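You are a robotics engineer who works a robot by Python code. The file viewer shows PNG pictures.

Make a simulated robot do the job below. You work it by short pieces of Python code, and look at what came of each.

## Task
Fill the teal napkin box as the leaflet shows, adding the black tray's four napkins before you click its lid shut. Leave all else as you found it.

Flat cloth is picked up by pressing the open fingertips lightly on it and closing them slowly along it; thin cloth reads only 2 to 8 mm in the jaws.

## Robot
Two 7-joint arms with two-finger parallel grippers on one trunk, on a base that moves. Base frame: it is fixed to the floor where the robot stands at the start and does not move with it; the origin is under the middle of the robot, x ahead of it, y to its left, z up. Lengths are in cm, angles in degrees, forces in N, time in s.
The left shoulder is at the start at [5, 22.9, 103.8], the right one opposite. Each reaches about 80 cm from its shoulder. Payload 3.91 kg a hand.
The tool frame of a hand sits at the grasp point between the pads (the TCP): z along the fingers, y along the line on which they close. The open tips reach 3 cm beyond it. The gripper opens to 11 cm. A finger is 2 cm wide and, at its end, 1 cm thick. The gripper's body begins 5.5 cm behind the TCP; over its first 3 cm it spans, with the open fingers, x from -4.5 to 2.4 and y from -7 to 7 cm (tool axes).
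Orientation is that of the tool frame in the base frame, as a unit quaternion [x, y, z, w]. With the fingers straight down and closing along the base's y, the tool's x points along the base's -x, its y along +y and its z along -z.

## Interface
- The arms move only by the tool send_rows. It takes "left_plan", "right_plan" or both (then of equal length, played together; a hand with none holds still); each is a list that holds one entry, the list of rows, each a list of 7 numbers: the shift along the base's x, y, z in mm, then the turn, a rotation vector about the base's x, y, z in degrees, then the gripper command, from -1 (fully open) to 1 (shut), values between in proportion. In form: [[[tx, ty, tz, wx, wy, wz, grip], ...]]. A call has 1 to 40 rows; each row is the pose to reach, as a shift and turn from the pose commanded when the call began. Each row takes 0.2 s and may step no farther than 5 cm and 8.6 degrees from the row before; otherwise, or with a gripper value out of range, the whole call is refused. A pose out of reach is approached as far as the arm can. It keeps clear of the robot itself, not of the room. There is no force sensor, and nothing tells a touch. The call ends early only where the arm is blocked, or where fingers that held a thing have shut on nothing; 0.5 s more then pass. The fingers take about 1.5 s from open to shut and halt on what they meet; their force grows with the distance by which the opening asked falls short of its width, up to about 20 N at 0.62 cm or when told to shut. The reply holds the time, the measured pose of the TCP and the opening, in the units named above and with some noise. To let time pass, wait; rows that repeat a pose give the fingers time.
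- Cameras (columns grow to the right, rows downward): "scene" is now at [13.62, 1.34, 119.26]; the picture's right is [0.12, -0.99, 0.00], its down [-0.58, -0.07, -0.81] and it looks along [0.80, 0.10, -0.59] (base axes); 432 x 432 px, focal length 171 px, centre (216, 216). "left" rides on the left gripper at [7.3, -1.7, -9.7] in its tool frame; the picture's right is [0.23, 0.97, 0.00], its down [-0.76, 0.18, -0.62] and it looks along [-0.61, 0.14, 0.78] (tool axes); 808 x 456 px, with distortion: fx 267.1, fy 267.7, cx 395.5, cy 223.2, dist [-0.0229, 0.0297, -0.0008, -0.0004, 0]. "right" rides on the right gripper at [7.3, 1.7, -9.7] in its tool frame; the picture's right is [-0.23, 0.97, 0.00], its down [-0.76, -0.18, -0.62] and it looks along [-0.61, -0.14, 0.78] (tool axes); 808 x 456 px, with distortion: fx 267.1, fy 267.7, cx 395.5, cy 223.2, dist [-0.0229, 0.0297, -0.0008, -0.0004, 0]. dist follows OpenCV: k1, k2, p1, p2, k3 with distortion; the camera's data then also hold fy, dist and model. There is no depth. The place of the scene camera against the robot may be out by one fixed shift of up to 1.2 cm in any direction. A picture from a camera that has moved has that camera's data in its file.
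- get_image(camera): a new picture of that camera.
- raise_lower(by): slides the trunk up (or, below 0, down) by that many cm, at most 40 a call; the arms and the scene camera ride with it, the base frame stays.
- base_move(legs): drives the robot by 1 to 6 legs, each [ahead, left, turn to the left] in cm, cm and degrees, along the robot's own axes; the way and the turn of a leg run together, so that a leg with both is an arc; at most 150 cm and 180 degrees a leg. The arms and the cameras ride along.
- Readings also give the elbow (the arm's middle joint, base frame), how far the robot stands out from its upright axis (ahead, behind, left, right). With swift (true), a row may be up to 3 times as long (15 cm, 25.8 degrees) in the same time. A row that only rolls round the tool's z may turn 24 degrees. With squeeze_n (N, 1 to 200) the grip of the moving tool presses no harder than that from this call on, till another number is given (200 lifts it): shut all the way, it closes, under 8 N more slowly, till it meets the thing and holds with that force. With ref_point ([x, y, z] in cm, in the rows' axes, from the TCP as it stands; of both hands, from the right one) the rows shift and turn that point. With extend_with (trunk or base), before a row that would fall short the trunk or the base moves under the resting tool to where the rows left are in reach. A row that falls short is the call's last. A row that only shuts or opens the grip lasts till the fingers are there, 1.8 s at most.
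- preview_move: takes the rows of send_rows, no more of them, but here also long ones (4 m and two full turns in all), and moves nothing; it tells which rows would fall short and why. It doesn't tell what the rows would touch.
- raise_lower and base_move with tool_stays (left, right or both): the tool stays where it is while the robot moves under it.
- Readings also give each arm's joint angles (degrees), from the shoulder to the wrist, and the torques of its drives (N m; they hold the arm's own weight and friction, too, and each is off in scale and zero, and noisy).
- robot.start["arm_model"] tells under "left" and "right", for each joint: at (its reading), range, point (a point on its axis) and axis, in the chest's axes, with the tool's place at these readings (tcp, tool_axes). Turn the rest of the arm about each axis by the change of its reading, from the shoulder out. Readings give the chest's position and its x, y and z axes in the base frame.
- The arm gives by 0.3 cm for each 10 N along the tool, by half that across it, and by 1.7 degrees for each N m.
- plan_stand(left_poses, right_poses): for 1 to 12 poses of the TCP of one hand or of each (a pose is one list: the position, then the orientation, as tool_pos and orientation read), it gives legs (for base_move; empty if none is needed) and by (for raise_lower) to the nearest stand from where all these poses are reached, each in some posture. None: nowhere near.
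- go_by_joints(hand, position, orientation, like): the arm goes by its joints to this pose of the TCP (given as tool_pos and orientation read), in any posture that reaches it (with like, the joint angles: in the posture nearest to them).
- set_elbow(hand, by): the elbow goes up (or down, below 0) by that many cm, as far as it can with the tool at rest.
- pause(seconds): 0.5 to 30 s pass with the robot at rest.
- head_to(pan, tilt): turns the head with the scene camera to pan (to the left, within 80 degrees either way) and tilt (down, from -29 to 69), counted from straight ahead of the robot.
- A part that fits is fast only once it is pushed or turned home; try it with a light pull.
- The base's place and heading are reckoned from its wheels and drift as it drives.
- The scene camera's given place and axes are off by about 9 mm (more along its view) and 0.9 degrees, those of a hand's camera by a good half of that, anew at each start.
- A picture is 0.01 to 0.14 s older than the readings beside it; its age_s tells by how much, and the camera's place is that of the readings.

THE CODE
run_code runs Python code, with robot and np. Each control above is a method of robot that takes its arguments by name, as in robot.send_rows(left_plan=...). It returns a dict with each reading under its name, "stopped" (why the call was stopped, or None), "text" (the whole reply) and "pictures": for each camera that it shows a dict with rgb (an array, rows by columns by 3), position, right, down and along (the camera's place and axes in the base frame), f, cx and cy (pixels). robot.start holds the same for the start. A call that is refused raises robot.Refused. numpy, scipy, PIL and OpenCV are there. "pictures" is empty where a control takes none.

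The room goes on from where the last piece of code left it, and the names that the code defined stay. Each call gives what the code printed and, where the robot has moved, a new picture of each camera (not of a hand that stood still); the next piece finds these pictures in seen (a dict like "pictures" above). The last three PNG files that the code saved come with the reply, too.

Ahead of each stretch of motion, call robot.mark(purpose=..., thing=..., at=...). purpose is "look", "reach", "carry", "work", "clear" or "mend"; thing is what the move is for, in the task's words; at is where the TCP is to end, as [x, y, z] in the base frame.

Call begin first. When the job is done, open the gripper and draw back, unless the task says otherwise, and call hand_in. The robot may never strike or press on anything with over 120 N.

Request:
begin()

```text
The code runs in /workdir/runs/start0.
time: 0.0
left_tool_pos: [47.15, 19.27, 102.64]
left_orientation: [0.0, 1.0, 0.0, -0.001]
left_grip_width: 11.01
left_joint angles: [99.4, 37.9, -70.4, 90.0, 98.2, -115.2, 55.3]
left_joint torques: [13.0, -1.0, 4.89, -0.26, -0.12, -0.15, -0.1]
left_elbow: [30.1, 40.4, 108.59]
right_tool_pos: [36.42, -19.94, 97.74]
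right_orientation: [0.0, 1.0, 0.0, -0.001]
right_grip_width: 10.99
right_joint angles: [86.9, 49.0, -59.7, 119.4, -77.3, 115.2, -107.3]
right_joint torques: [14.66, 0.53, 4.81, -0.29, -0.01, -0.07, -0.04]
right_elbow: [26.42, -45.03, 104.06]
trunk travel left (down, up): [-25.8, 24.5]
robot x, y, heading: [0.06, 0.06, 0.3]
stands out: [51.9, 29.5, 47.5, 52.0]
chest position: [0.05, -0.08, 103.86]
chest axes: [[1.0, 0.0, 0.0], [0.0, 1.0, 0.0], [0.0, 0.0, 1.0]]
head pan, tilt: [7.1, 35.8]
at 0 s; pictures: scene, right, left
```

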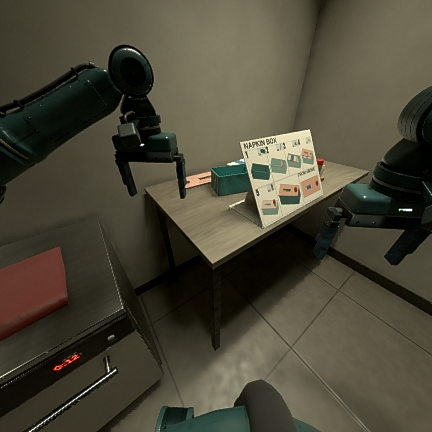

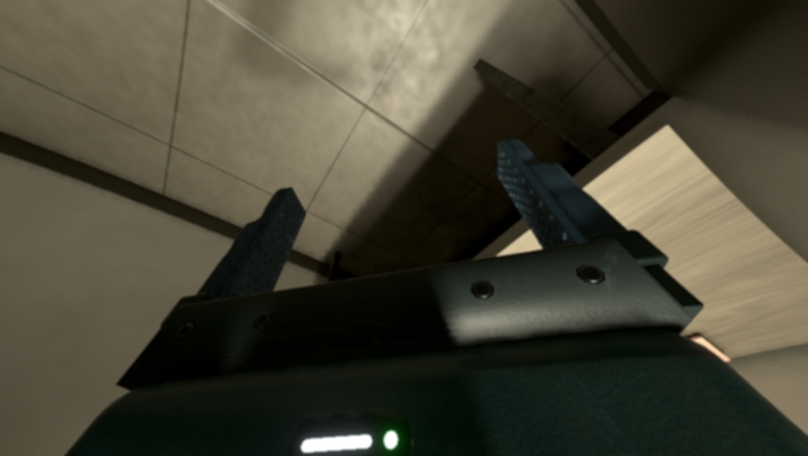

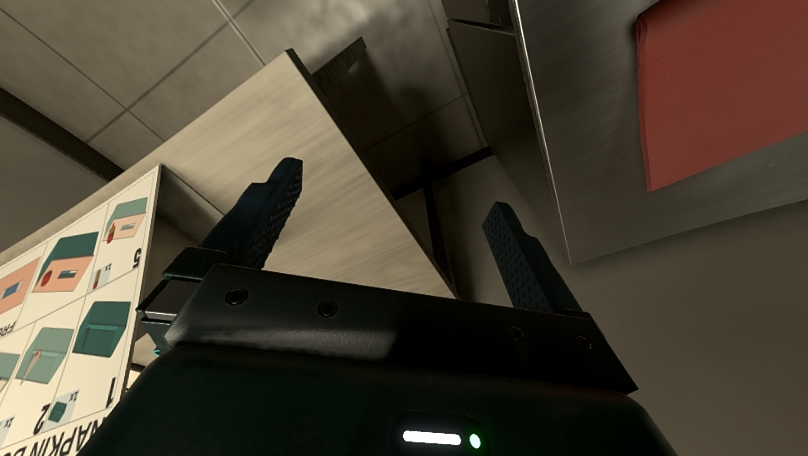

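```python
from PIL import Image
import cv2, json
s=robot.start
print({k:(v if k not in('pictures',) else None) for k,v in s.items() if k!='text'})
for c,p in s['pictures'].items():
    print(c,{k:v for k,v in p.items() if k!='rgb'})
def save(img,name,box=None,z=1):
    a=img if box is None else img[box[1]:box[3],box[0]:box[2]]
    Image.fromarray(np.ascontiguousarray(a)).resize((int(a.shape[1]*z),int(a.shape[0]*z)),Image.LANCZOS).save(name)
save(s['pictures']['scene']['rgb'],'a.png',(130,110,380,280),5)
save(s['pictures']['left']['rgb'][::-1,::-1],'b.png',(600,0,808,310),4)
```

```text
{'stopped': None, 'time': 0.0, 'left_tool_pos': [47.15, 19.27, 102.64], 'left_orientation': [0.0, 1.0, 0.0, -0.001], 'left_grip_width': 11.01, 'left_joint angles': [99.4, 37.9, -70.4, 90.0, 98.2, -115.2, 55.3], 'left_joint torques': [13.0, -1.0, 4.89, -0.26, -0.12, -0.15, -0.1], 'left_elbow': [30.1, 40.4, 108.59], 'right_tool_pos': [36.42, -19.94, 97.74], 'right_orientation': [0.0, 1.0, 0.0, -0.001], 'right_grip_width': 10.99, 'right_joint angles': [86.9, 49.0, -59.7, 119.4, -77.3, 115.2, -107.3], 'right_joint torques': [14.66, 0.53, 4.81, -0.29, -0.01, -0.07, -0.04], 'right_elbow': [26.42, -45.03, 104.06], 'trunk travel left (down, up)': [-25.8, 24.5], 'robot x, y, heading': [0.06, 0.06, 0.3], 'stands out': [51.9, 29.5, 47.5, 52.0], 'chest position': [0.05, -0.08, 103.86], 'chest axes': [[1.0, 0.0, 0.0], [0.0, 1.0, 0.0], [0.0, 0.0, 1.0]], 'head pan, tilt': [7.1, 35.8], 'pictures': None, 'arm_model': {'left': {'at': [99.36, 37.88, -70.38, 90.03, 98.17, -115.17, 55.27], 'range': [[-66.0, 170.0], [-23.0, 147.0], [-147.0, 147.0], [2.0, 144.0], [-164.0, 164.0], [-115.0, 115.0], [-172.0, 172.0]], 'point': [[5.0, 16.46, 0.0], [5.0, 22.9, 0.0], [12.24, 28.61, 1.19], [30.18, 40.45, 4.83], [36.68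, 34.53, 9.17], [47.2, 19.36, 17.85], [47.2, 19.36, 12.35]], 'axis': [[0.0, -1.0, 0.0], [-0.1626, 0.0, 0.9867], [-0.7788, -0.6139, -0.1283], [0.3566, -0.265, -0.8959], [-0.5157, 0.7438, -0.4253], [-0.8218, -0.5698, 0.0], [0.0, 0.0001, 1.0]], 'slides': [False, False, False, False, False, False, False], 'tcp': [47.2, 19.36, -1.15], 'tool_axes': [[-1.0, 0.0, 0.0], [0.0, 1.0, -0.0001], [0.0, -0.0001, -1.0]]}, 'right': {'at': [86.91, 48.95, -59.74, 119.4, -77.32, 115.16, -107.26], 'range': [[-66.0, 170.0], [-23.0, 147.0], [-147.0, 147.0], [2.0, 144.0], [-164.0, 164.0], [-115.0, 115.0], [-172.0, 172.0]], 'point': [[5.0, -16.46, 0.0], [5.0, -22.9, 0.0], [11.1, -29.91, -0.33], [26.68, -45.14, -0.16], [31.07, -37.6, 4.32], [36.55, -19.97, 12.99], [36.55, -19.97, 7.49]], 'axis': [[0.0, -1.0, 0.0], [-0.054, 0.0, -0.9985], [0.6557, -0.7542, -0.0355], [-0.3328, -0.3309, 0.883], [0.2685, 0.8644, 0.4251], [-0.955, 0.2967, -0.0002], [0.0002, -0.0001, -1.0]], 'slides': [False, False, False, False, False, False, False], 'tcp': [36.55, -19.97, -6.01], 'tool_axes': [[-1.0, 0.0, -0.0002], [0.0, 1.0, -0.0001], [0.0002, -0.0001, -1.0]]}}}
scene {'position': array([ 13.62,   1.34, 119.26]), 'right': array([ 0.1244, -0.9922,  0.    ]), 'down': array([-0.5808, -0.0728, -0.8108]), 'along': array([ 0.8045,  0.1009, -0.5853]), 'f': 170.6, 'cx': 216.0, 'cy': 216.0, 'age_s': 0.035}
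right {'position': array([ 29.3 , -18.26, 107.51]), 'right': array([ 2.262e-01,  9.741e-01, -6.000e-04]), 'down': array([ 0.7615, -0.1764,  0.6238]), 'along': array([ 0.6074, -0.1415, -0.7816]), 'f': 267.1, 'cx': 395.5, 'cy': 223.2, 'fy': 267.7, 'dist': array([-0.0229,  0.0297, -0.0008, -0.0004,  0.    ]), 'model': 'radial', 'age_s': 0.039}
left {'position': array([ 39.89,  17.74, 112.35]), 'right': array([-2.270e-01,  9.738e-01, -1.000e-04]), 'down': array([0.7609, 0.1774, 0.6242]), 'along': array([ 0.6079,  0.1417, -0.7813]), 'f': 267.1, 'cx': 395.5, 'cy': 223.2, 'fy': 267.7, 'dist': array([-0.0229,  0.0297, -0.0008, -0.0004,  0.    ]), 'model': 'radial', 'age_s': 0.033}
at 0 s; pictures: a.png, b.png
```

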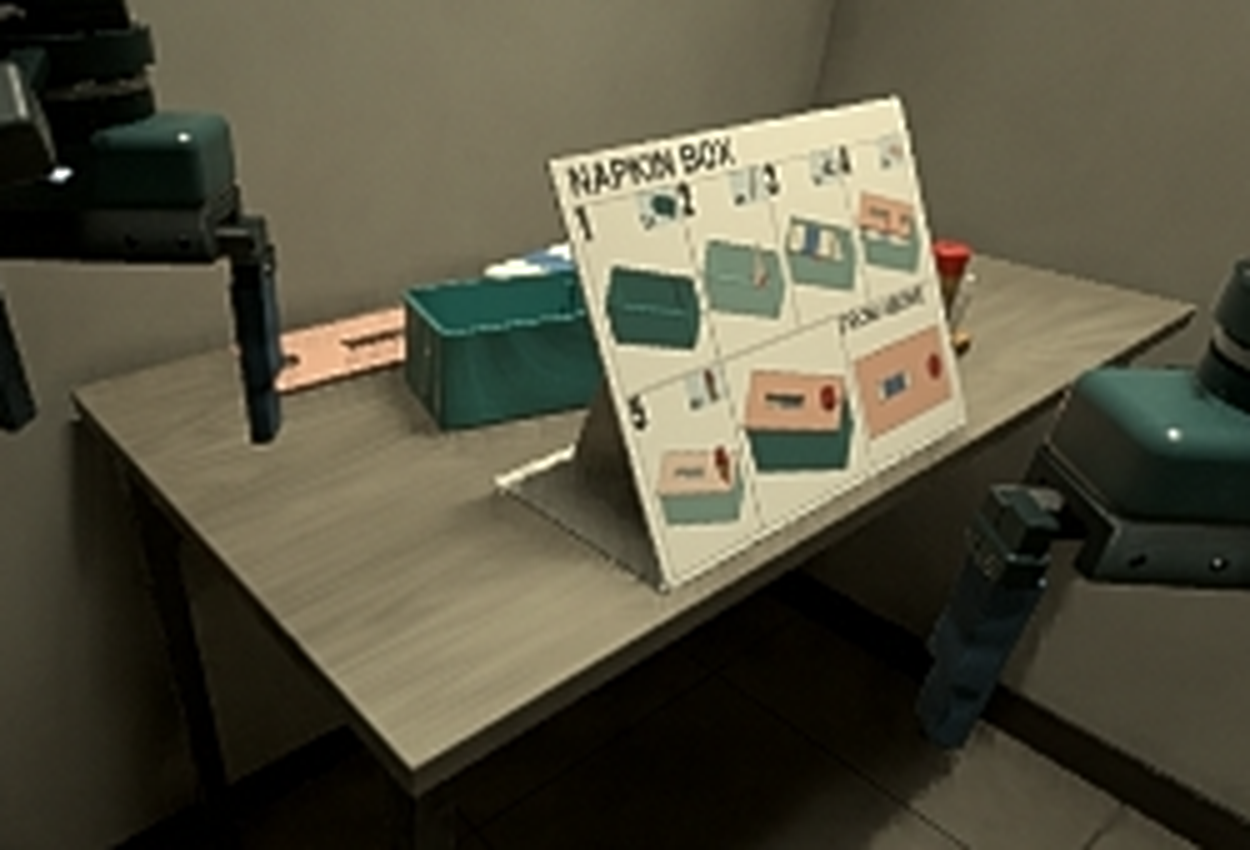

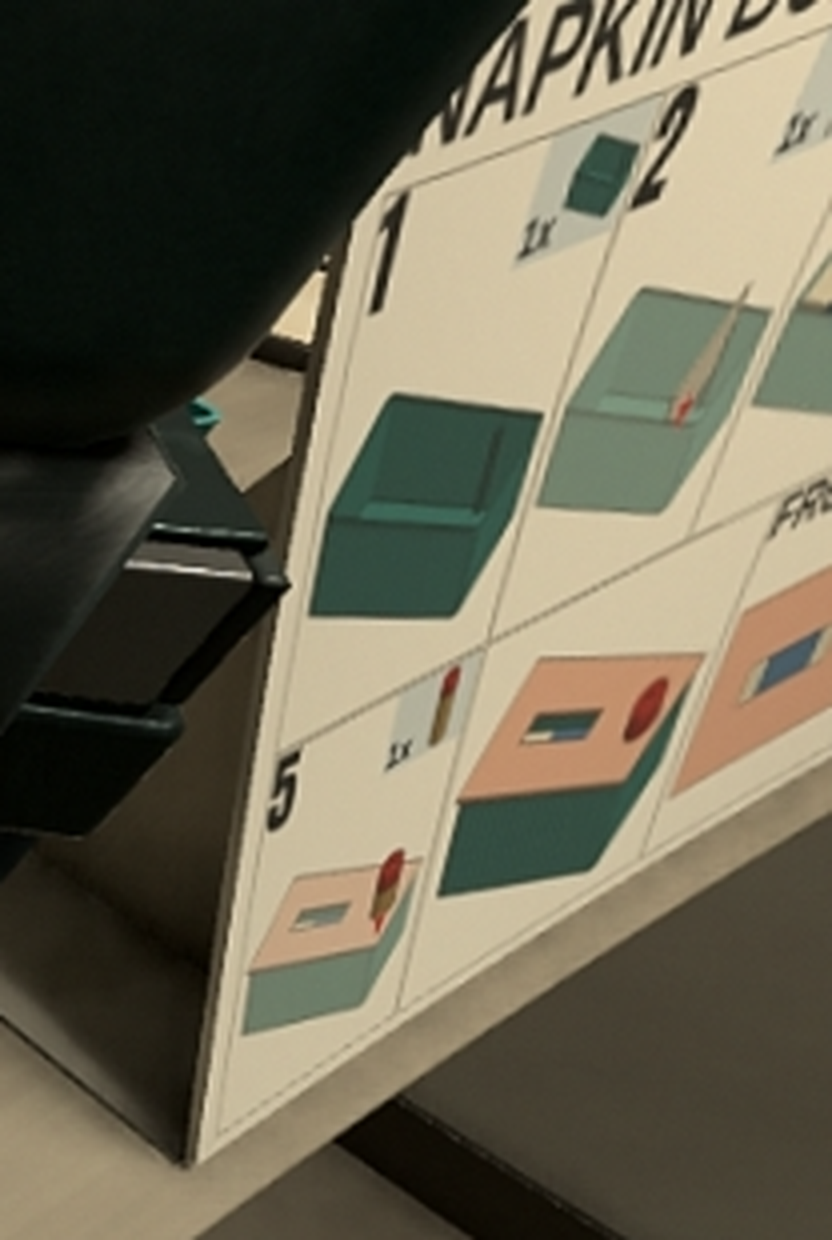

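```python
from scipy.spatial.transform import Rotation as R, Slerp
np.set_printoptions(precision=2,suppress=True)
def ray(p,u,v):
    if 'dist' in p:
        K=np.array([[p['f'],0,p['cx']],[0,p['fy'],p['cy']],[0,0,1]])
        x,y=cv2.undistortPointsIter(np.array([[[u,v]]],float),K,np.array(p['dist']),None,None,(3,50,1e-9))[0,0]
    else: x,y=(u-p['cx'])/p['f'],(v-p['cy'])/p['f']
    d=np.array(p['along'])+x*np.array(p['right'])+y*np.array(p['down'])
    return np.array(p['position'],float),d/np.linalg.norm(d)
def onz(p,u,v,z):
    o,d=ray(p,u,v); return o+d*(z-o[2])/d[2]
def tri(*obs):
    A=np.zeros((3,3));b=np.zeros(3);rs=[]
    for p,u,v in obs:
        o,d=ray(p,u,v);M=np.eye(3)-np.outer(d,d);A+=M;b+=M@o;rs.append((o,M))
    X=np.linalg.solve(A,b)
    return X,[round(float(np.linalg.norm(M@(X-o))),2) for o,M in rs]
def proj(p,X):
    X=np.atleast_2d(X)-p['position']
    c=np.stack([X@p['right'],X@p['down'],X@p['along']],1)
    if 'dist' in p:
        K=np.array([[p['f'],0,p['cx']],[0,p['fy'],p['cy']],[0,0,1]])
        return cv2.projectPoints(c,np.zeros(3),np.zeros(3),K,np.array(p['dist']))[0][:,0]
    return np.stack([p['cx']+p['f']*c[:,0]/c[:,2],p['cy']+p['f']*c[:,1]/c[:,2]],1)
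P0=s['pictures']
print(tri((P0['scene'],212.8,263.8),(P0['left'],287,51),(P0['right'],667,125)))
print(tri((P0['scene'],263.5,228),(P0['left'],161,165)))
z=tri((P0['scene'],212.8,263.8),(P0['left'],287,51),(P0['right'],667,125))[0][2]
for n,u,v in [('near',212.8,263.8),('left',145,188),('right',368,171.5),('leafL',263.5,228),('leafR',323.5,195),('leafback',229.5,207),('box',218.5,195.5),('shaker',322,180),('lid',186,188)]:
    print(n,onz(P0['scene'],u,v,z))
for n,u,v in [('leg',216,349),('wallL',138,293),('wallR',432,313),('wallR2',330,255),('appl',163,377)]:
    print(n,onz(P0['scene'],u,v,0))
print(tri((P0['scene'],102,211),(P0['left'],571,264)))
```

```text
(array([45.52,  6.95, 78.8 ]), [0.67, 0.47, 0.5])
(array([63.56, -9.88, 78.85]), [0.2, 0.2])
near [45.46  6.28 78.8 ]
left [89.49 48.38 78.8 ]
right [129.08 -81.36  78.8 ]
leafL [ 63.9  -10.03  78.8 ]
leafR [ 93.15 -41.61  78.8 ]
leafback [76.63  3.3  78.8 ]
box [86.27  9.23 78.8 ]
shaker [111.72 -47.52  78.8 ]
lid [92.16 27.04 78.8 ]
leg [48.07  5.66  0.  ]
wallL [74.49 66.74  0.  ]
wallR [  85.63 -135.07    0.  ]
wallR2 [130.44 -88.22   0.  ]
appl [32.85 31.4   0.  ]
(array([69.82, 59.83, 76.6 ]), [0.18, 0.18])
at 0 s; pictures: none, as the robot has not moved
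```

```python
TH=np.radians(43.7); O=np.array([45.5,6.5,0]); D=np.array([np.cos(TH),np.sin(TH),0]); A=np.array([np.sin(TH),-np.cos(TH),0]); Z=np.array([0,0,1.])
def W(a,d,z): return O+a*A+d*D+z*Z
def T(X): X=np.array(X)-O; return np.array([X@A,X@D,X[...,2]]).T
def leg_to(cur,tgt):
    h=np.radians(cur[2]); dx=np.array(tgt[:2])-np.array(cur[:2])
    b=np.array([[np.cos(h),np.sin(h)],[-np.sin(h),np.cos(h)]])@dx
    t=np.radians(tgt[2]-cur[2])
    if abs(t)>1e-4:
        V=np.array([[np.sin(t),-(1-np.cos(t))],[1-np.cos(t),np.sin(t)]])/t
        b=np.linalg.solve(V,b)
    return [float(b[0]),float(b[1]),float(np.degrees(t))]
g=W(46,-52,0)
robot.mark(purpose="reach",thing="teal napkin box and leaflet",at=[float(x) for x in W(27,-5,126)])
r=robot.raise_lower(by=24)
lg=leg_to(r['robot x, y, heading'],[g[0],g[1],43.7]);print(lg,g)
r=robot.base_move(legs=[lg]); print(r['text'])
```

```text
[13.55899429113964, -74.79328302826563, 43.400000000000006] [ 39.69 -62.68   0.  ]
time: 10.8
left_tool_pos: [60.24, -16.89, 126.67]
left_orientation: [-0.361, 0.932, -0.001, 0.0]
left_grip_width: 11.01
left_joint angles: [99.3, 37.8, -70.3, 90.0, 98.2, -115.3, 55.3]
left_joint torques: [12.89, -1.14, 5.15, -0.65, -0.06, -0.07, -0.12]
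left_elbow: [33.44, -12.78, 132.69]
right_tool_pos: [78.75, -52.97, 121.68]
right_orientation: [-0.361, 0.933, 0.0, 0.0]
right_grip_width: 10.99
right_joint angles: [86.9, 48.9, -59.6, 119.4, -77.3, 115.3, -107.2]
right_joint torques: [14.79, 0.46, 4.73, -0.28, -0.01, -0.07, -0.07]
right_elbow: [88.36, -78.14, 127.83]
trunk travel left (down, up): [-49.8, 0.5]
robot x, y, heading: [38.02, -62.92, 42.3]
stands out: [51.9, 29.5, 47.5, 52.0]
chest position: [38.3, -62.9, 127.79]
chest axes: [[0.7398, 0.6728, 0.0], [-0.6728, 0.7398, 0.0002], [0.0001, -0.0002, 1.0]]
head pan, tilt: [7.1, 35.8]
at 11 s; pictures: scene, right, left
```

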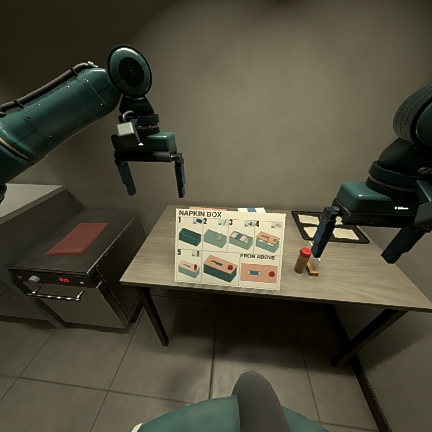

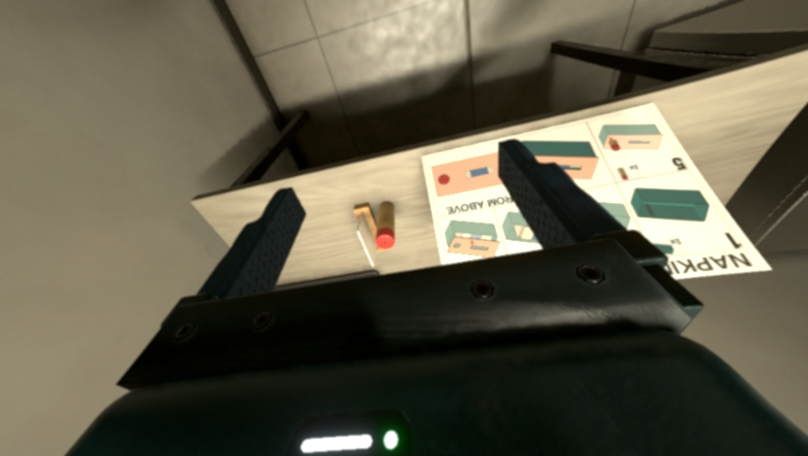

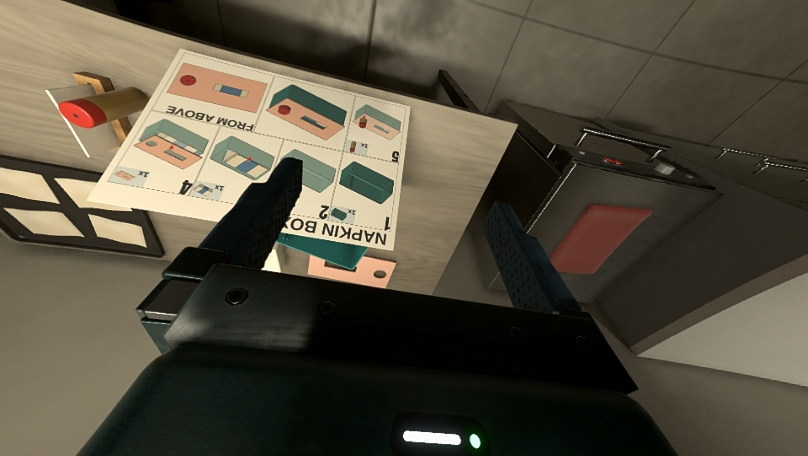

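```python
def grab(cam,n=4):
    ps=[robot.get_image(camera=cam)['pictures'][cam] for _ in range(n)]
    p=dict(ps[-1]); p['rgb']=np.mean([q['rgb'].astype(float) for q in ps],0).round().astype(np.uint8)
    for k in('position','right','down','along'): p[k]=np.mean([q[k] for q in ps],0)
    return p
P1={c:grab(c) for c in('scene','left','right')}
src=np.float32([[393,250],[87,201],[181,49],[410,107]]);dst=np.float32([[0,0],[1400,0],[1400,1000],[0,1000]])
Image.fromarray(cv2.warpPerspective(P1['left']['rgb'],cv2.getPerspectiveTransform(src,dst),(1400,1000),flags=cv2.INTER_LANCZOS4)).save('a.png')
save(P1['left']['rgb'][::-1,::-1],'b.png',(388,150,808,420),3.5)
save(P1['scene']['rgb'],'c.png',(160,190,400,310),6)
```

```text
at 11 s; pictures: a.png, b.png, c.png
```

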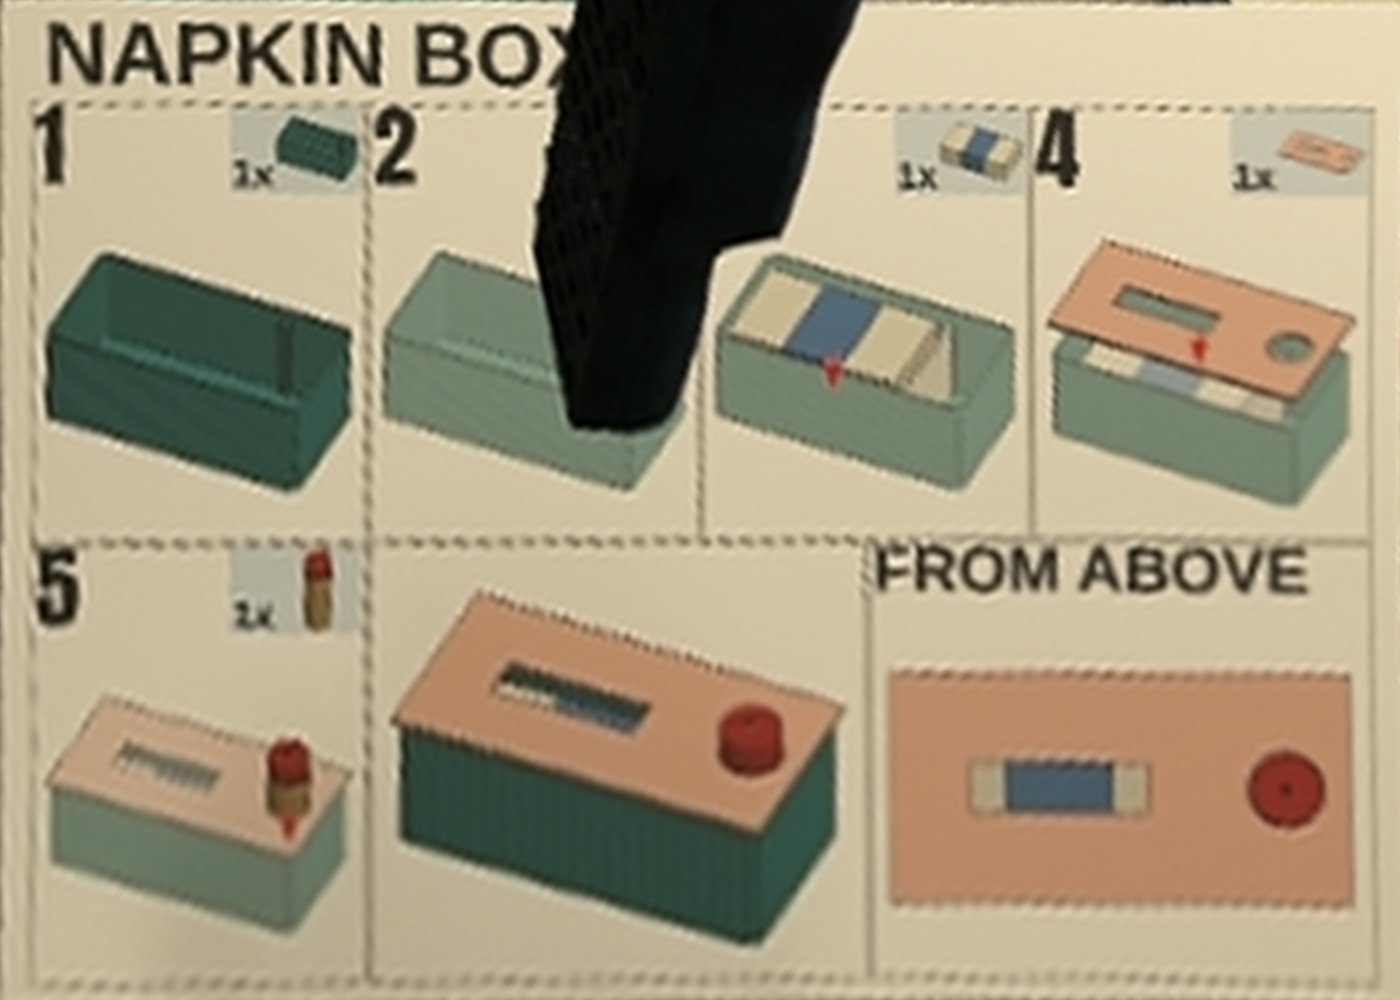

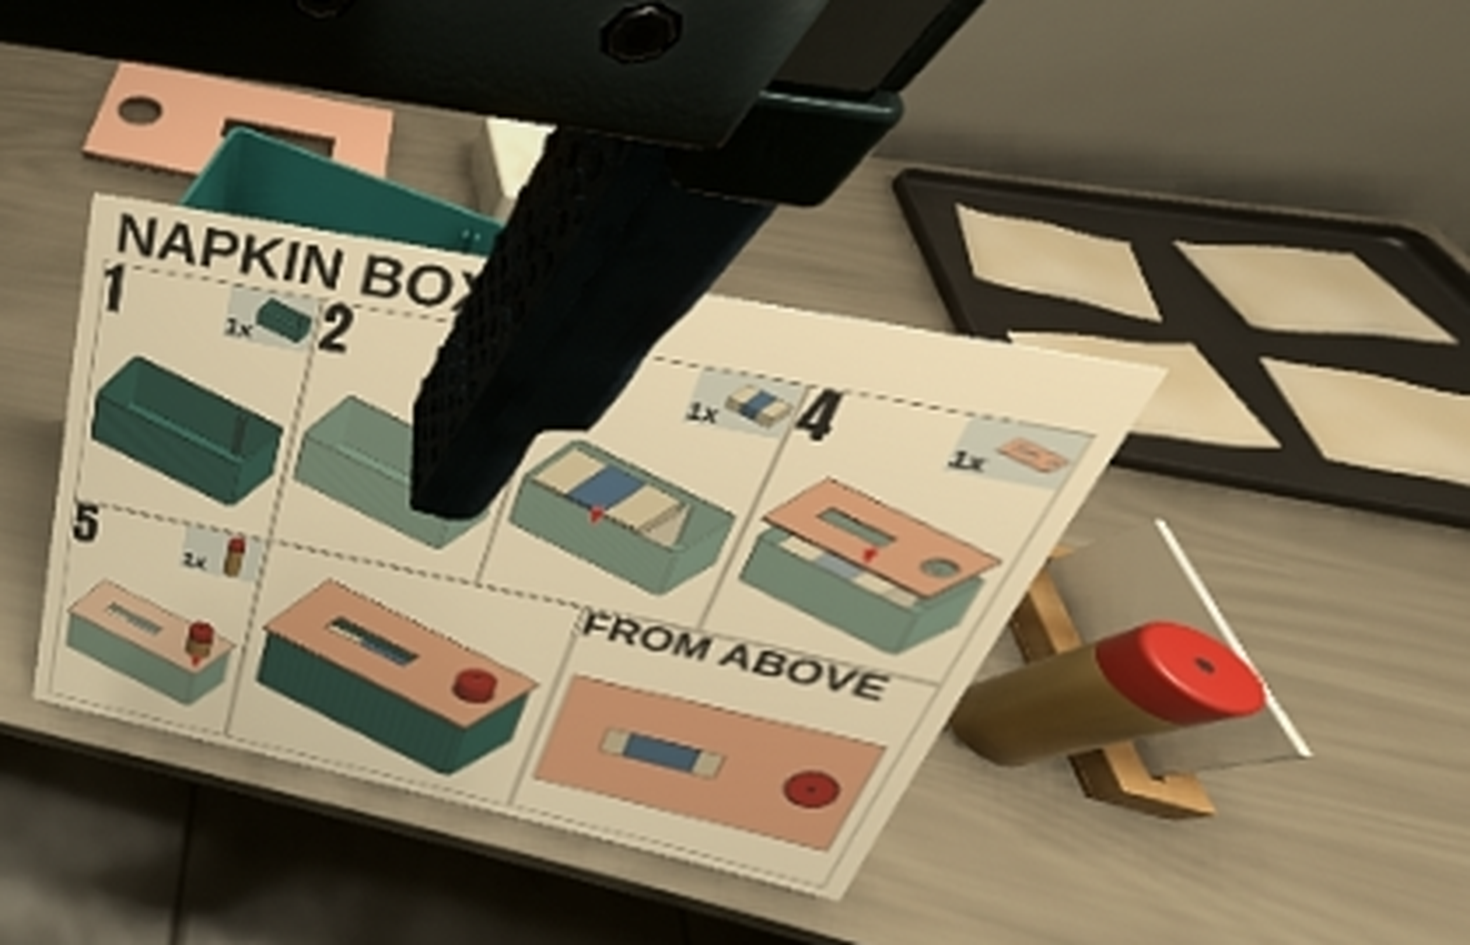

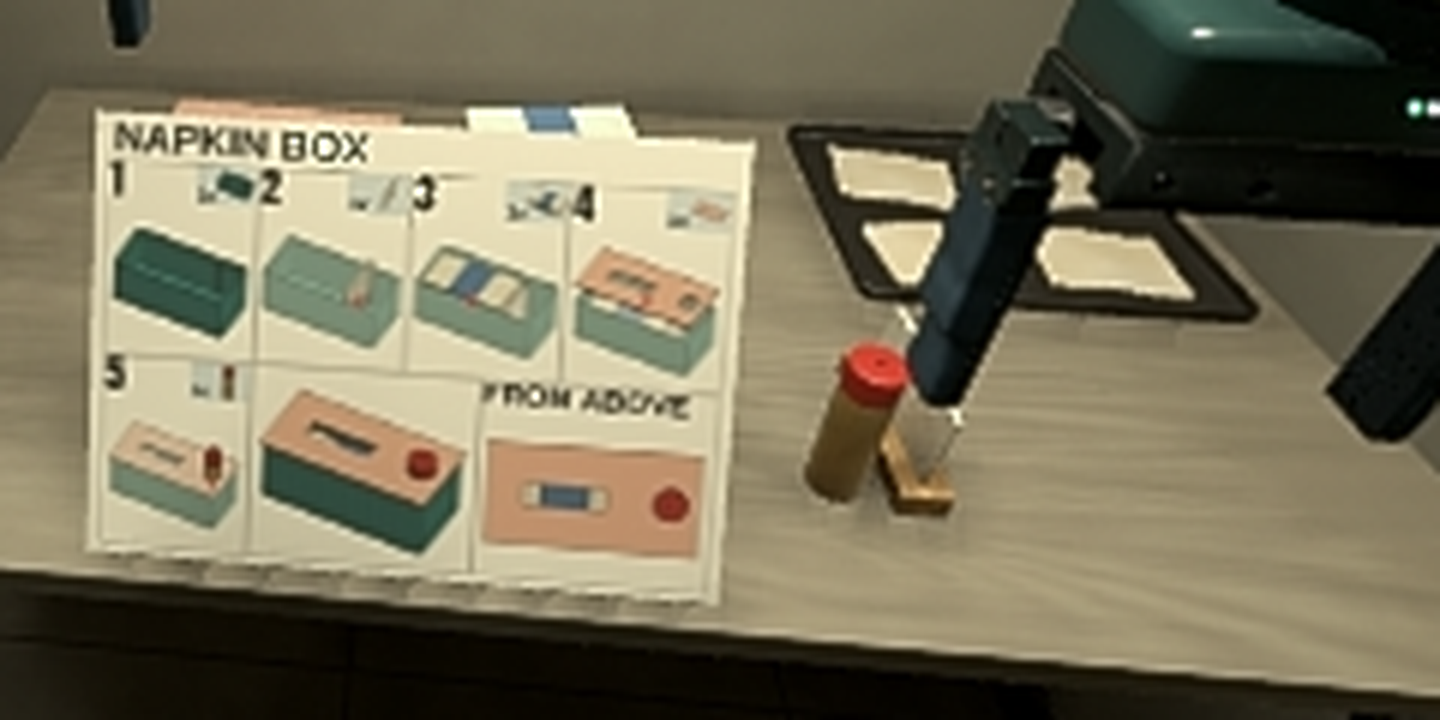

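```python
S,L,Rr=P1['scene'],P1['left'],P1['right']
def t(n,*o):
    X,e=tri(*o); print(n,T(X),e); return X
t('tableNL',(S,120,281),(L,517,124))
t('tableNR',(S,436,311),(Rr,192,201))
t('leafBL',(S,174.3,281.7),(L,410,107),(Rr,654,103))
t('leafBR',(S,279.7,290.7),(L,181,49),(Rr,422,156))
t('leafTL',(S,176,208.3),(L,393,250),(Rr,771,269))
t('leafTR',(S,286,213.5),(L,87,201))
t('shakertop',(S,306,250),(L,80,114),(Rr,385,240))
zt=78.8
for n,p,u,v,z in [('tabFL',S,168.5,205,zt),('tab',S,400,306,zt),('tab',L,0,5,zt),('trayFL',S,291.5,211.5,zt+1.5),('trayNL',S,303,239,zt+1.5),('trayNR',S,370,242,zt+1.5),('lidNL',L,396,262,zt+.8),('lidNR',L,310,256,zt+.8),('lidhole',L,380,274,zt+.8),('lidFL',S,189,207,zt+.8),('packFL',S,238,208,zt+5),('packFR',S,264,207.5,zt+5),('boxFL',L,352,269,zt+10)]:
    print(n,T(onz(p,u,v,z)))
def Q(yaw,tilt=0):
    # yaw about z from table-facing default (camera toward robot); tilt>0: fingers lean forward
    return (R.from_rotvec(A*np.radians(tilt))*R.from_euler('z',np.degrees(TH)+yaw,degrees=True)*R.from_quat([0,1,0,0]))
for a,d in[(45,35),(45,45),(45,52),(45,58),(85,52)]:
    for h in('left','right'):
        try:
            r=robot.plan_stand(**{h+'_poses':[list(W(a,d,82))+list(Q(0).as_quat())]})
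            print(a,d,h,r['text'])
        except Exception as e: print(e)
```

```text
tableNL [-3.15  1.22 74.47] [0.27, 0.27]
tableNR [114.98  -4.34  83.63] [0.11, 0.11]
leafBL [22.4   0.89 79.33] [0.58, 0.63, 0.42]
leafBR [65.13  0.37 79.33] [0.48, 0.27, 0.39]
leafTL [ 22.74  15.84 105.98] [0.29, 0.35, 0.06]
leafTR [ 65.21  15.85 105.94] [0.21, 0.21]
shakertop [75.45 11.14 91.23] [0.79, 0.36, 0.51]
tabFL [ 0.41 59.21 78.8 ]
tab [109.21  -0.88  78.8 ]
tab [88.85  1.95 78.8 ]
trayFL [84.07 57.17 80.3 ]
trayNL [83.49 31.09 80.3 ]
trayNR [117.47  32.23  80.3 ]
lidNL [16.14 46.26 79.6 ]
lidNR [42.09 49.01 79.6 ]
lidhole [20.03 52.74 79.6 ]
lidFL [15.81 56.88 79.6 ]
packFL [48.99 52.48 83.8 ]
packFR [65.53 54.72 83.8 ]
boxFL [28.98 41.66 88.8 ]
45 35 left legs: [[37.5, -15.0, 0.0]]
by: -10.0
45 35 right legs: [[37.5, 7.5, 0.0]]
by: -20.0
45 45 left legs: [[30.0, 0.0, 0.0], [0.0, 0.0, -60.0]]
by: -10.0
45 45 right legs: [[30.0, 7.5, 0.0], [0.0, 0.0, 60.0]]
by: -10.0
45 52 left legs: [[30.0, 0.0, 0.0], [0.0, 0.0, -60.0]]
by: -20.0
45 52 right legs: [[30.0, 7.5, 0.0], [0.0, 0.0, 60.0]]
by: -20.0
45 58 left legs: None
by: None
45 58 right legs: None
by: None
85 52 left legs: [[30.0, -37.5, 0.0], [0.0, 0.0, -60.0]]
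by: -20.0
85 52 right legs: [[30.0, -30.0, 0.0], [0.0, 0.0, 60.0]]
by: -20.0
at 11 s; pictures: scene
```

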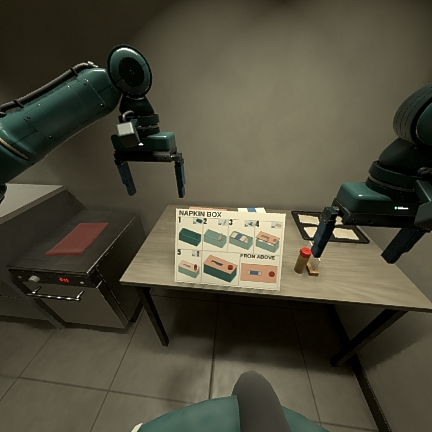

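```python
g=W(61,-19,0)
robot.mark(purpose="reach",thing="divider",at=[float(x) for x in W(81,17.5,121.7)])
cur=robot.get_image(camera='scene')
print([k for k in cur])
lg=leg_to([38.02,-62.92,42.3],[g[0],g[1],43.7]);print(lg,g)
r=robot.base_move(legs=[lg]); print(r['text'])
r=robot.head_to(pan=0,tilt=58)
```

```text
['stopped', 'text', 'taken', 'pictures']
[34.56236667571628, -15.558731385083126, 1.4000000000000057] [ 73.91 -50.73   0.  ]
time: 17.6
left_tool_pos: [94.39, -3.8, 126.68]
left_orientation: [-0.375, 0.927, 0.0, 0.0]
left_grip_width: 11.01
left_joint angles: [99.3, 37.8, -70.3, 90.0, 98.2, -115.3, 55.3]
left_joint torques: [13.0, -1.11, 5.11, -0.38, -0.09, -0.11, -0.13]
left_elbow: [67.57, -0.35, 132.41]
right_tool_pos: [114.22, -39.49, 121.87]
right_orientation: [-0.375, 0.927, 0.0, 0.0]
right_grip_width: 10.99
right_joint angles: [86.9, 48.9, -59.6, 119.4, -77.3, 115.3, -107.2]
right_joint torques: [14.66, 0.82, 4.61, -0.15, -0.02, -0.07, -0.07]
right_elbow: [124.66, -64.62, 127.46]
trunk travel left (down, up): [-49.8, 0.5]
robot x, y, heading: [73.94, -50.34, 44.2]
stands out: [51.9, 29.5, 47.5, 52.0]
chest position: [73.94, -50.63, 127.85]
chest axes: [[0.7181, 0.6959, 0.0], [-0.6959, 0.7181, 0.0], [0.0, 0.0, 1.0]]
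head pan, tilt: [7.1, 35.8]
stopped in leg 1: the robot was blocked (the scanner: something stands in the base's way); the commanded pose is now the measured one
at 19 s; pictures: scene, right, left
```

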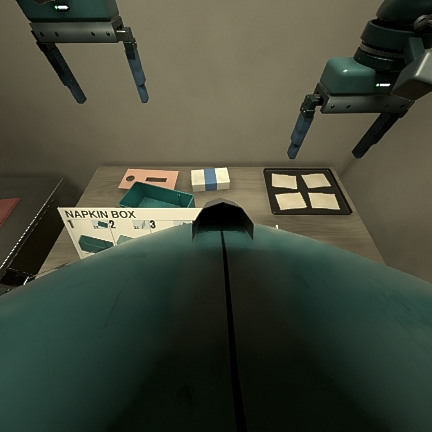

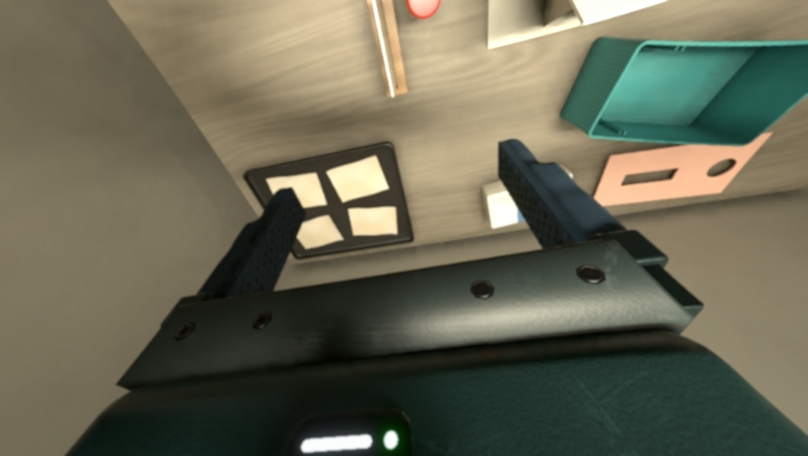

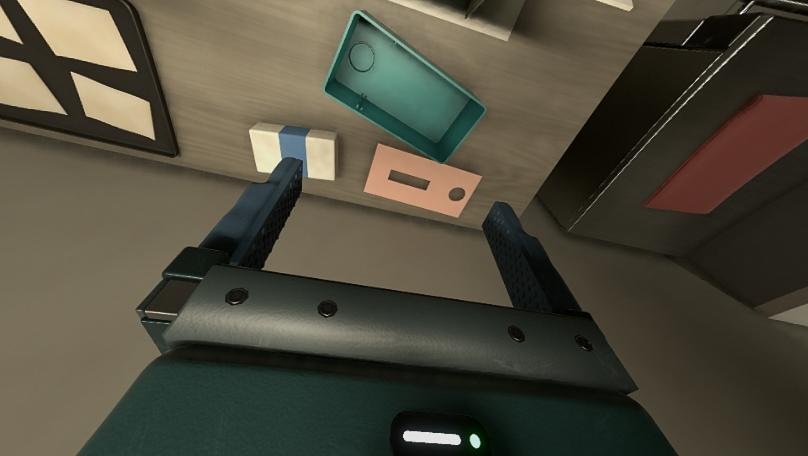

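```python
P2={c:grab(c) for c in('scene','left','right')}
from PIL import ImageDraw
def zoom(p,name,box,z,pts=None,lines=None,grid=True,gam=1):
    img=p['rgb'] if isinstance(p,dict) else p
    a=img[box[1]:box[3],box[0]:box[2]]
    if gam!=1: a=(255*(a/255.)**gam).astype(np.uint8)
    im=Image.fromarray(np.ascontiguousarray(a)).resize((int(a.shape[1]*z),int(a.shape[0]*z)),Image.BICUBIC)
    d=ImageDraw.Draw(im)
    f=lambda u,v:((u-box[0]+.5)*z,(v-box[1]+.5)*z)
    if grid:
        st=10 if z>=5 else 20 if z>=2.5 else 50
        for u in range(-(-box[0]//st)*st,box[2],st):
            x=f(u,0)[0]; d.line([(x,0),(x,8)],fill='yellow'); d.text((x+2,8),str(u),fill='yellow')
        for v in range(-(-box[1]//st)*st,box[3],st):
            y=f(0,v)[1]; d.line([(0,y),(8,y)],fill='yellow'); d.text((10,y-5),str(v),fill='yellow')
    if pts is not None:
        for u,v in proj(p,np.array(pts)):
            x,y=f(u,v); d.ellipse([x-3,y-3,x+3,y+3],outline='magenta')
    if lines is not None:
        for ln in lines:
            ln=np.array(ln); dense=np.concatenate([np.linspace(ln[i],ln[i+1],12) for i in range(len(ln)-1)])
            d.line([f(u,v) for u,v in proj(p,dense)],fill='magenta')
    im.save(name)
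def uz(box,z): return lambda x,y:(x/z-.5+box[0],y/z-.5+box[1])
zoom(P2['left'],'a.png',(240,0,520,230),5)
zoom(P2['right'],'b.png',(470,0,808,240),4)
zoom(P2['right'],'c.png',(230,0,470,270),4)
```

```text
at 19 s; pictures: a.png, b.png, c.png
```

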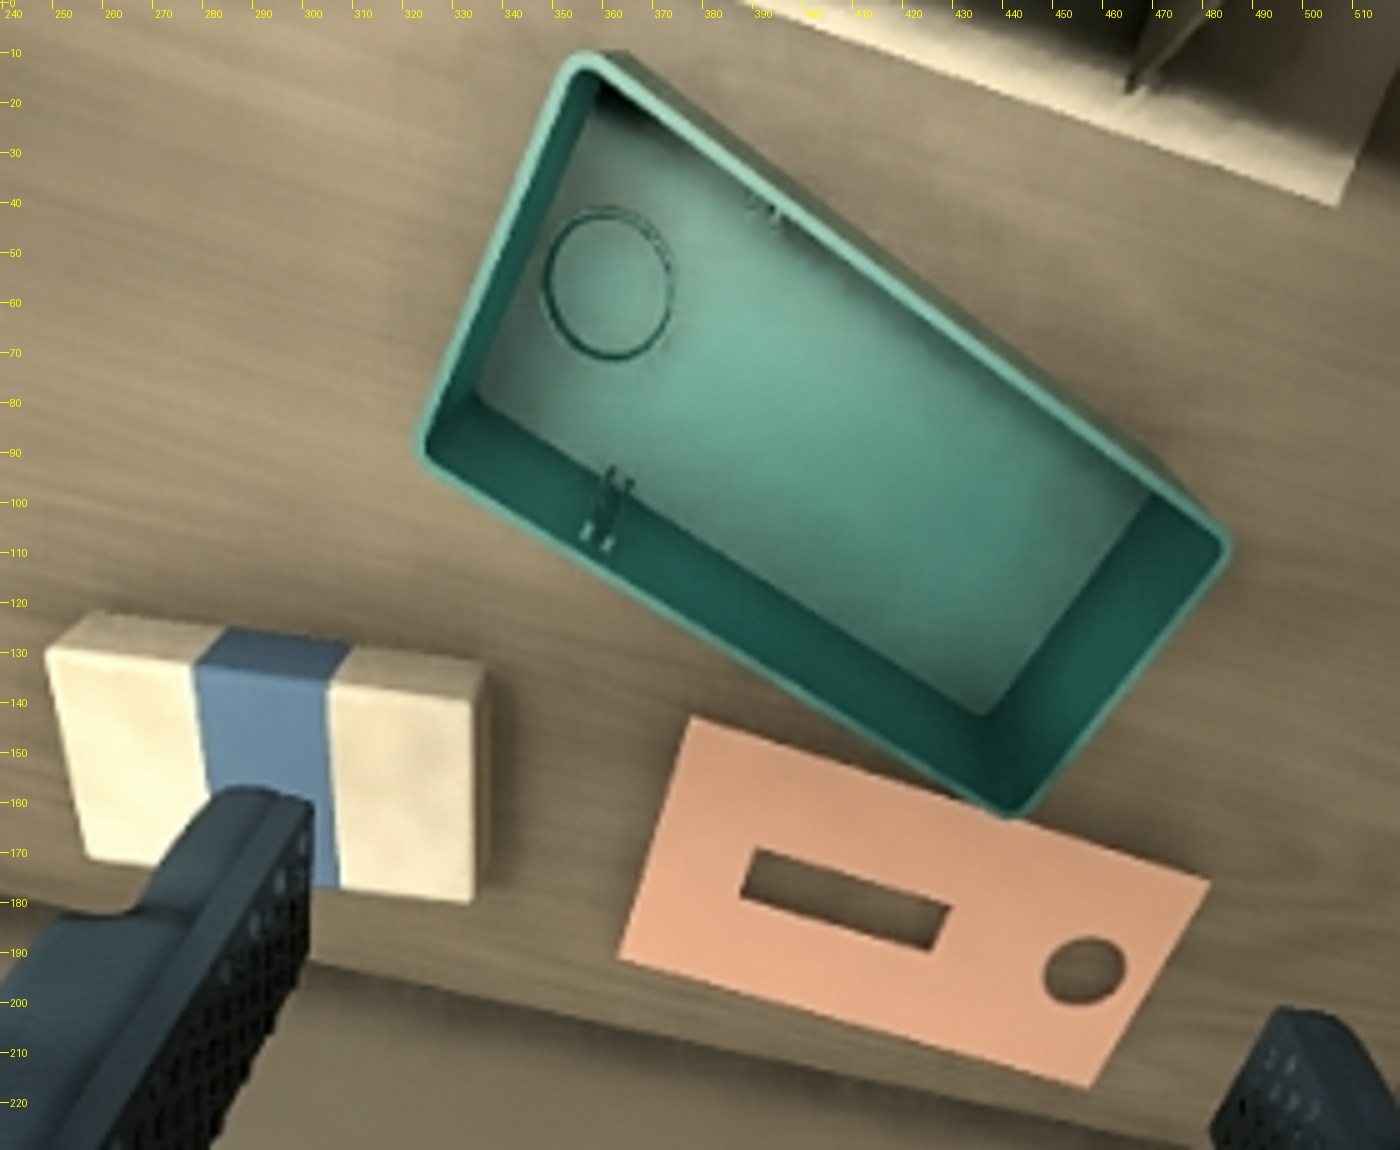

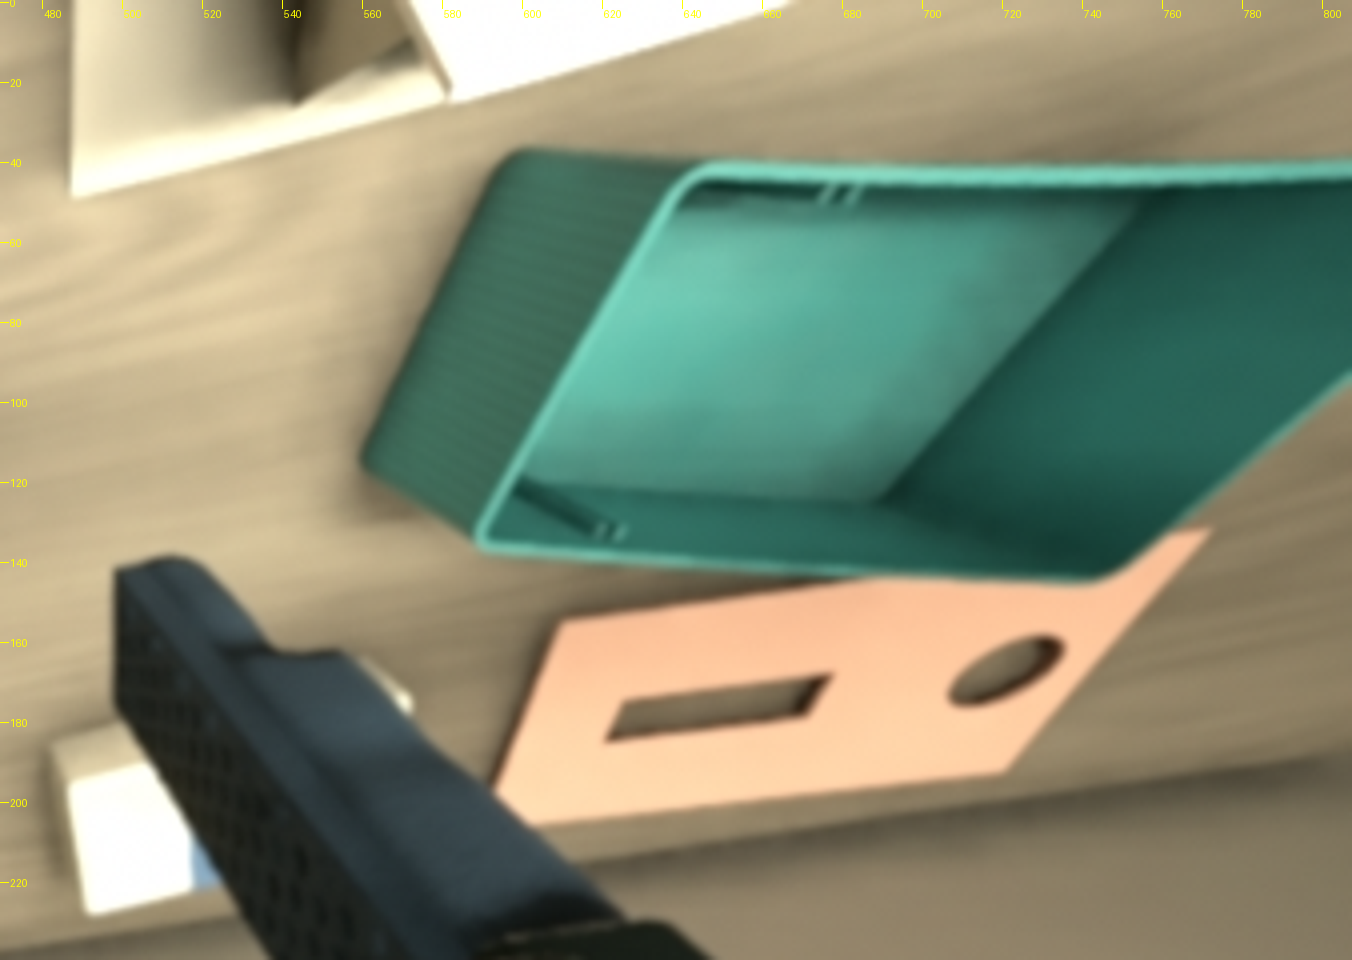

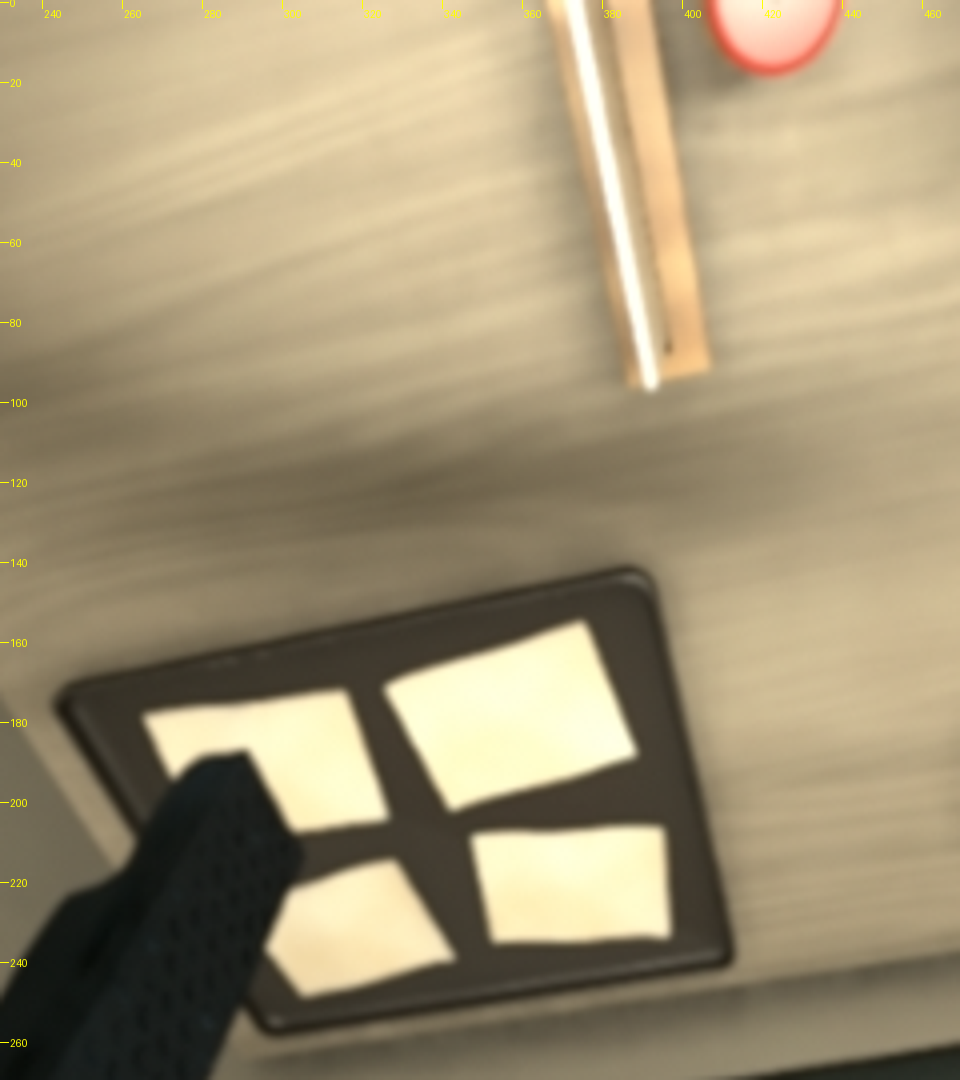

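```python
S,L,Rr=P2['scene'],P2['left'],P2['right']
fl=uz((240,0),5);fr=uz((470,0),4);fc=uz((230,0),4)
def lr(n,a,b): return t(n,(L,*fl(*a)),(Rr,*fr(*b)))
lid=[lr('lidNR',(692,715),(560,622)),lr('lidNL',(1212,882),(1215,527)),lr('lidFL',(1089,1088),(1005,772))]
lr('slot1',(756,847),(622,702));lr('slot2',(953,906),(835,672));lr('slot3',(932,953),(808,716));lr('slot4',(739,897),(603,743))
bx=[lr('boxNR',(574,40),(686,160)),lr('boxFR',(408,460),(466,551)),lr('boxFL',(1018,828),(1115,586))]
lr('ribF1',(587,531),(602,531));lr('ribF2',(607,543),(620,532));lr('ribN1',(757,207),(827,195));lr('ribN2',(777,220),(853,196))
lr('packNR',(45,652),(68,783));lr('packFR',(88,858),(87,915));lr('packNRb',(92,612),(50,745))
t('trayFL',(L,178,156),(Rr,413,241))
t('nap',(L,155,139),(Rr,*fc(670,938)));t('nap',(L,150,103),(Rr,*fc(664,826)));t('nap',(L,136.5,71),(Rr,*fc(638,756)))
for n,a,z in[('lidFR',(618,958),79.6),('boxNL',(1240,540),88.5),('packNL',(471,702),83),('packFL',(472,902),83),('ring',(608,283),79.2)]:
    print(n,T(onz(L,*fl(*a),z)))
print(np.linalg.norm(lid[0]-lid[1]),np.linalg.norm(lid[2]-lid[1]),np.linalg.norm(bx[0]-bx[1]),np.linalg.norm(bx[2]-bx[1]))
f1=lambda x,y:(807-(388+x/3.5-.5),455-(150+y/3.5-.5))
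t('divFar',(P1['left'],*f1(1159,521)),(Rr,*fc(652,391)),(P1['right'],375,267))
t('divNear',(P1['left'],*f1(1307,755)),(P1['right'],357,231),(P1['scene'],319.5,260))
print(T(L['position']),T(Rr['position']),T(S['position']))
```

```text
lidNR [41.38 43.21 80.31] [0.41, 0.41]
lidNL [16.38 44.83 81.13] [0.59, 0.59]
lidFL [17.68 57.28 81.51] [0.46, 0.46]
slot1 [37.35 48.47 80.83] [0.36, 0.36]
slot2 [27.62 49.17 80.81] [0.46, 0.46]
slot3 [27.8  51.79 80.83] [0.52, 0.52]
slot4 [37.53 51.09 80.82] [0.44, 0.44]
boxNR [48.52 21.55 88.79] [0.53, 0.53]
boxFR [52.31 33.5  89.01] [0.36, 0.36]
boxFL [28.74 40.75 89.76] [0.46, 0.46]
ribF1 [46.38 34.58 87.82] [0.43, 0.43]
ribF2 [45.65 34.81 87.8 ] [0.44, 0.44]
ribN1 [42.74 24.17 87.4 ] [0.5, 0.5]
ribN2 [42.08 24.35 87.58] [0.48, 0.48]
packNR [66.86 45.37 83.49] [0.44, 0.44]
packFR [65.91 54.46 83.77] [0.23, 0.23]
packNRb [66.76 45.3  79.34] [0.25, 0.25]
trayFL [84.84 57.72 79.7 ] [0.08, 0.08]
nap [88.46 54.6  79.62] [0.01, 0.01]
nap [87.12 46.69 79.15] [0.33, 0.33]
nap [87.4  41.28 79.39] [0.15, 0.15]
lidFR [42.62 56.99 79.6 ]
boxNL [24.72 29.84 88.5 ]
packNL [50.49 44.12 83.  ]
packFL [49.56 53.45 83.  ]
ring [47.63 28.8  79.2 ]
25.063818740277814 12.521899643505314 12.534436582248928 24.67158426514319
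divFar [81.36 20.92 87.88] [0.2, 0.46, 0.27]
divNear [81.55  9.96 87.66] [0.22, 0.36, 0.52]
[ 43.09  20.92 136.35] [ 78.96  10.58 131.56] [ 60.87  -7.74 139.53]
at 19 s; pictures: none, as the robot has not moved
```

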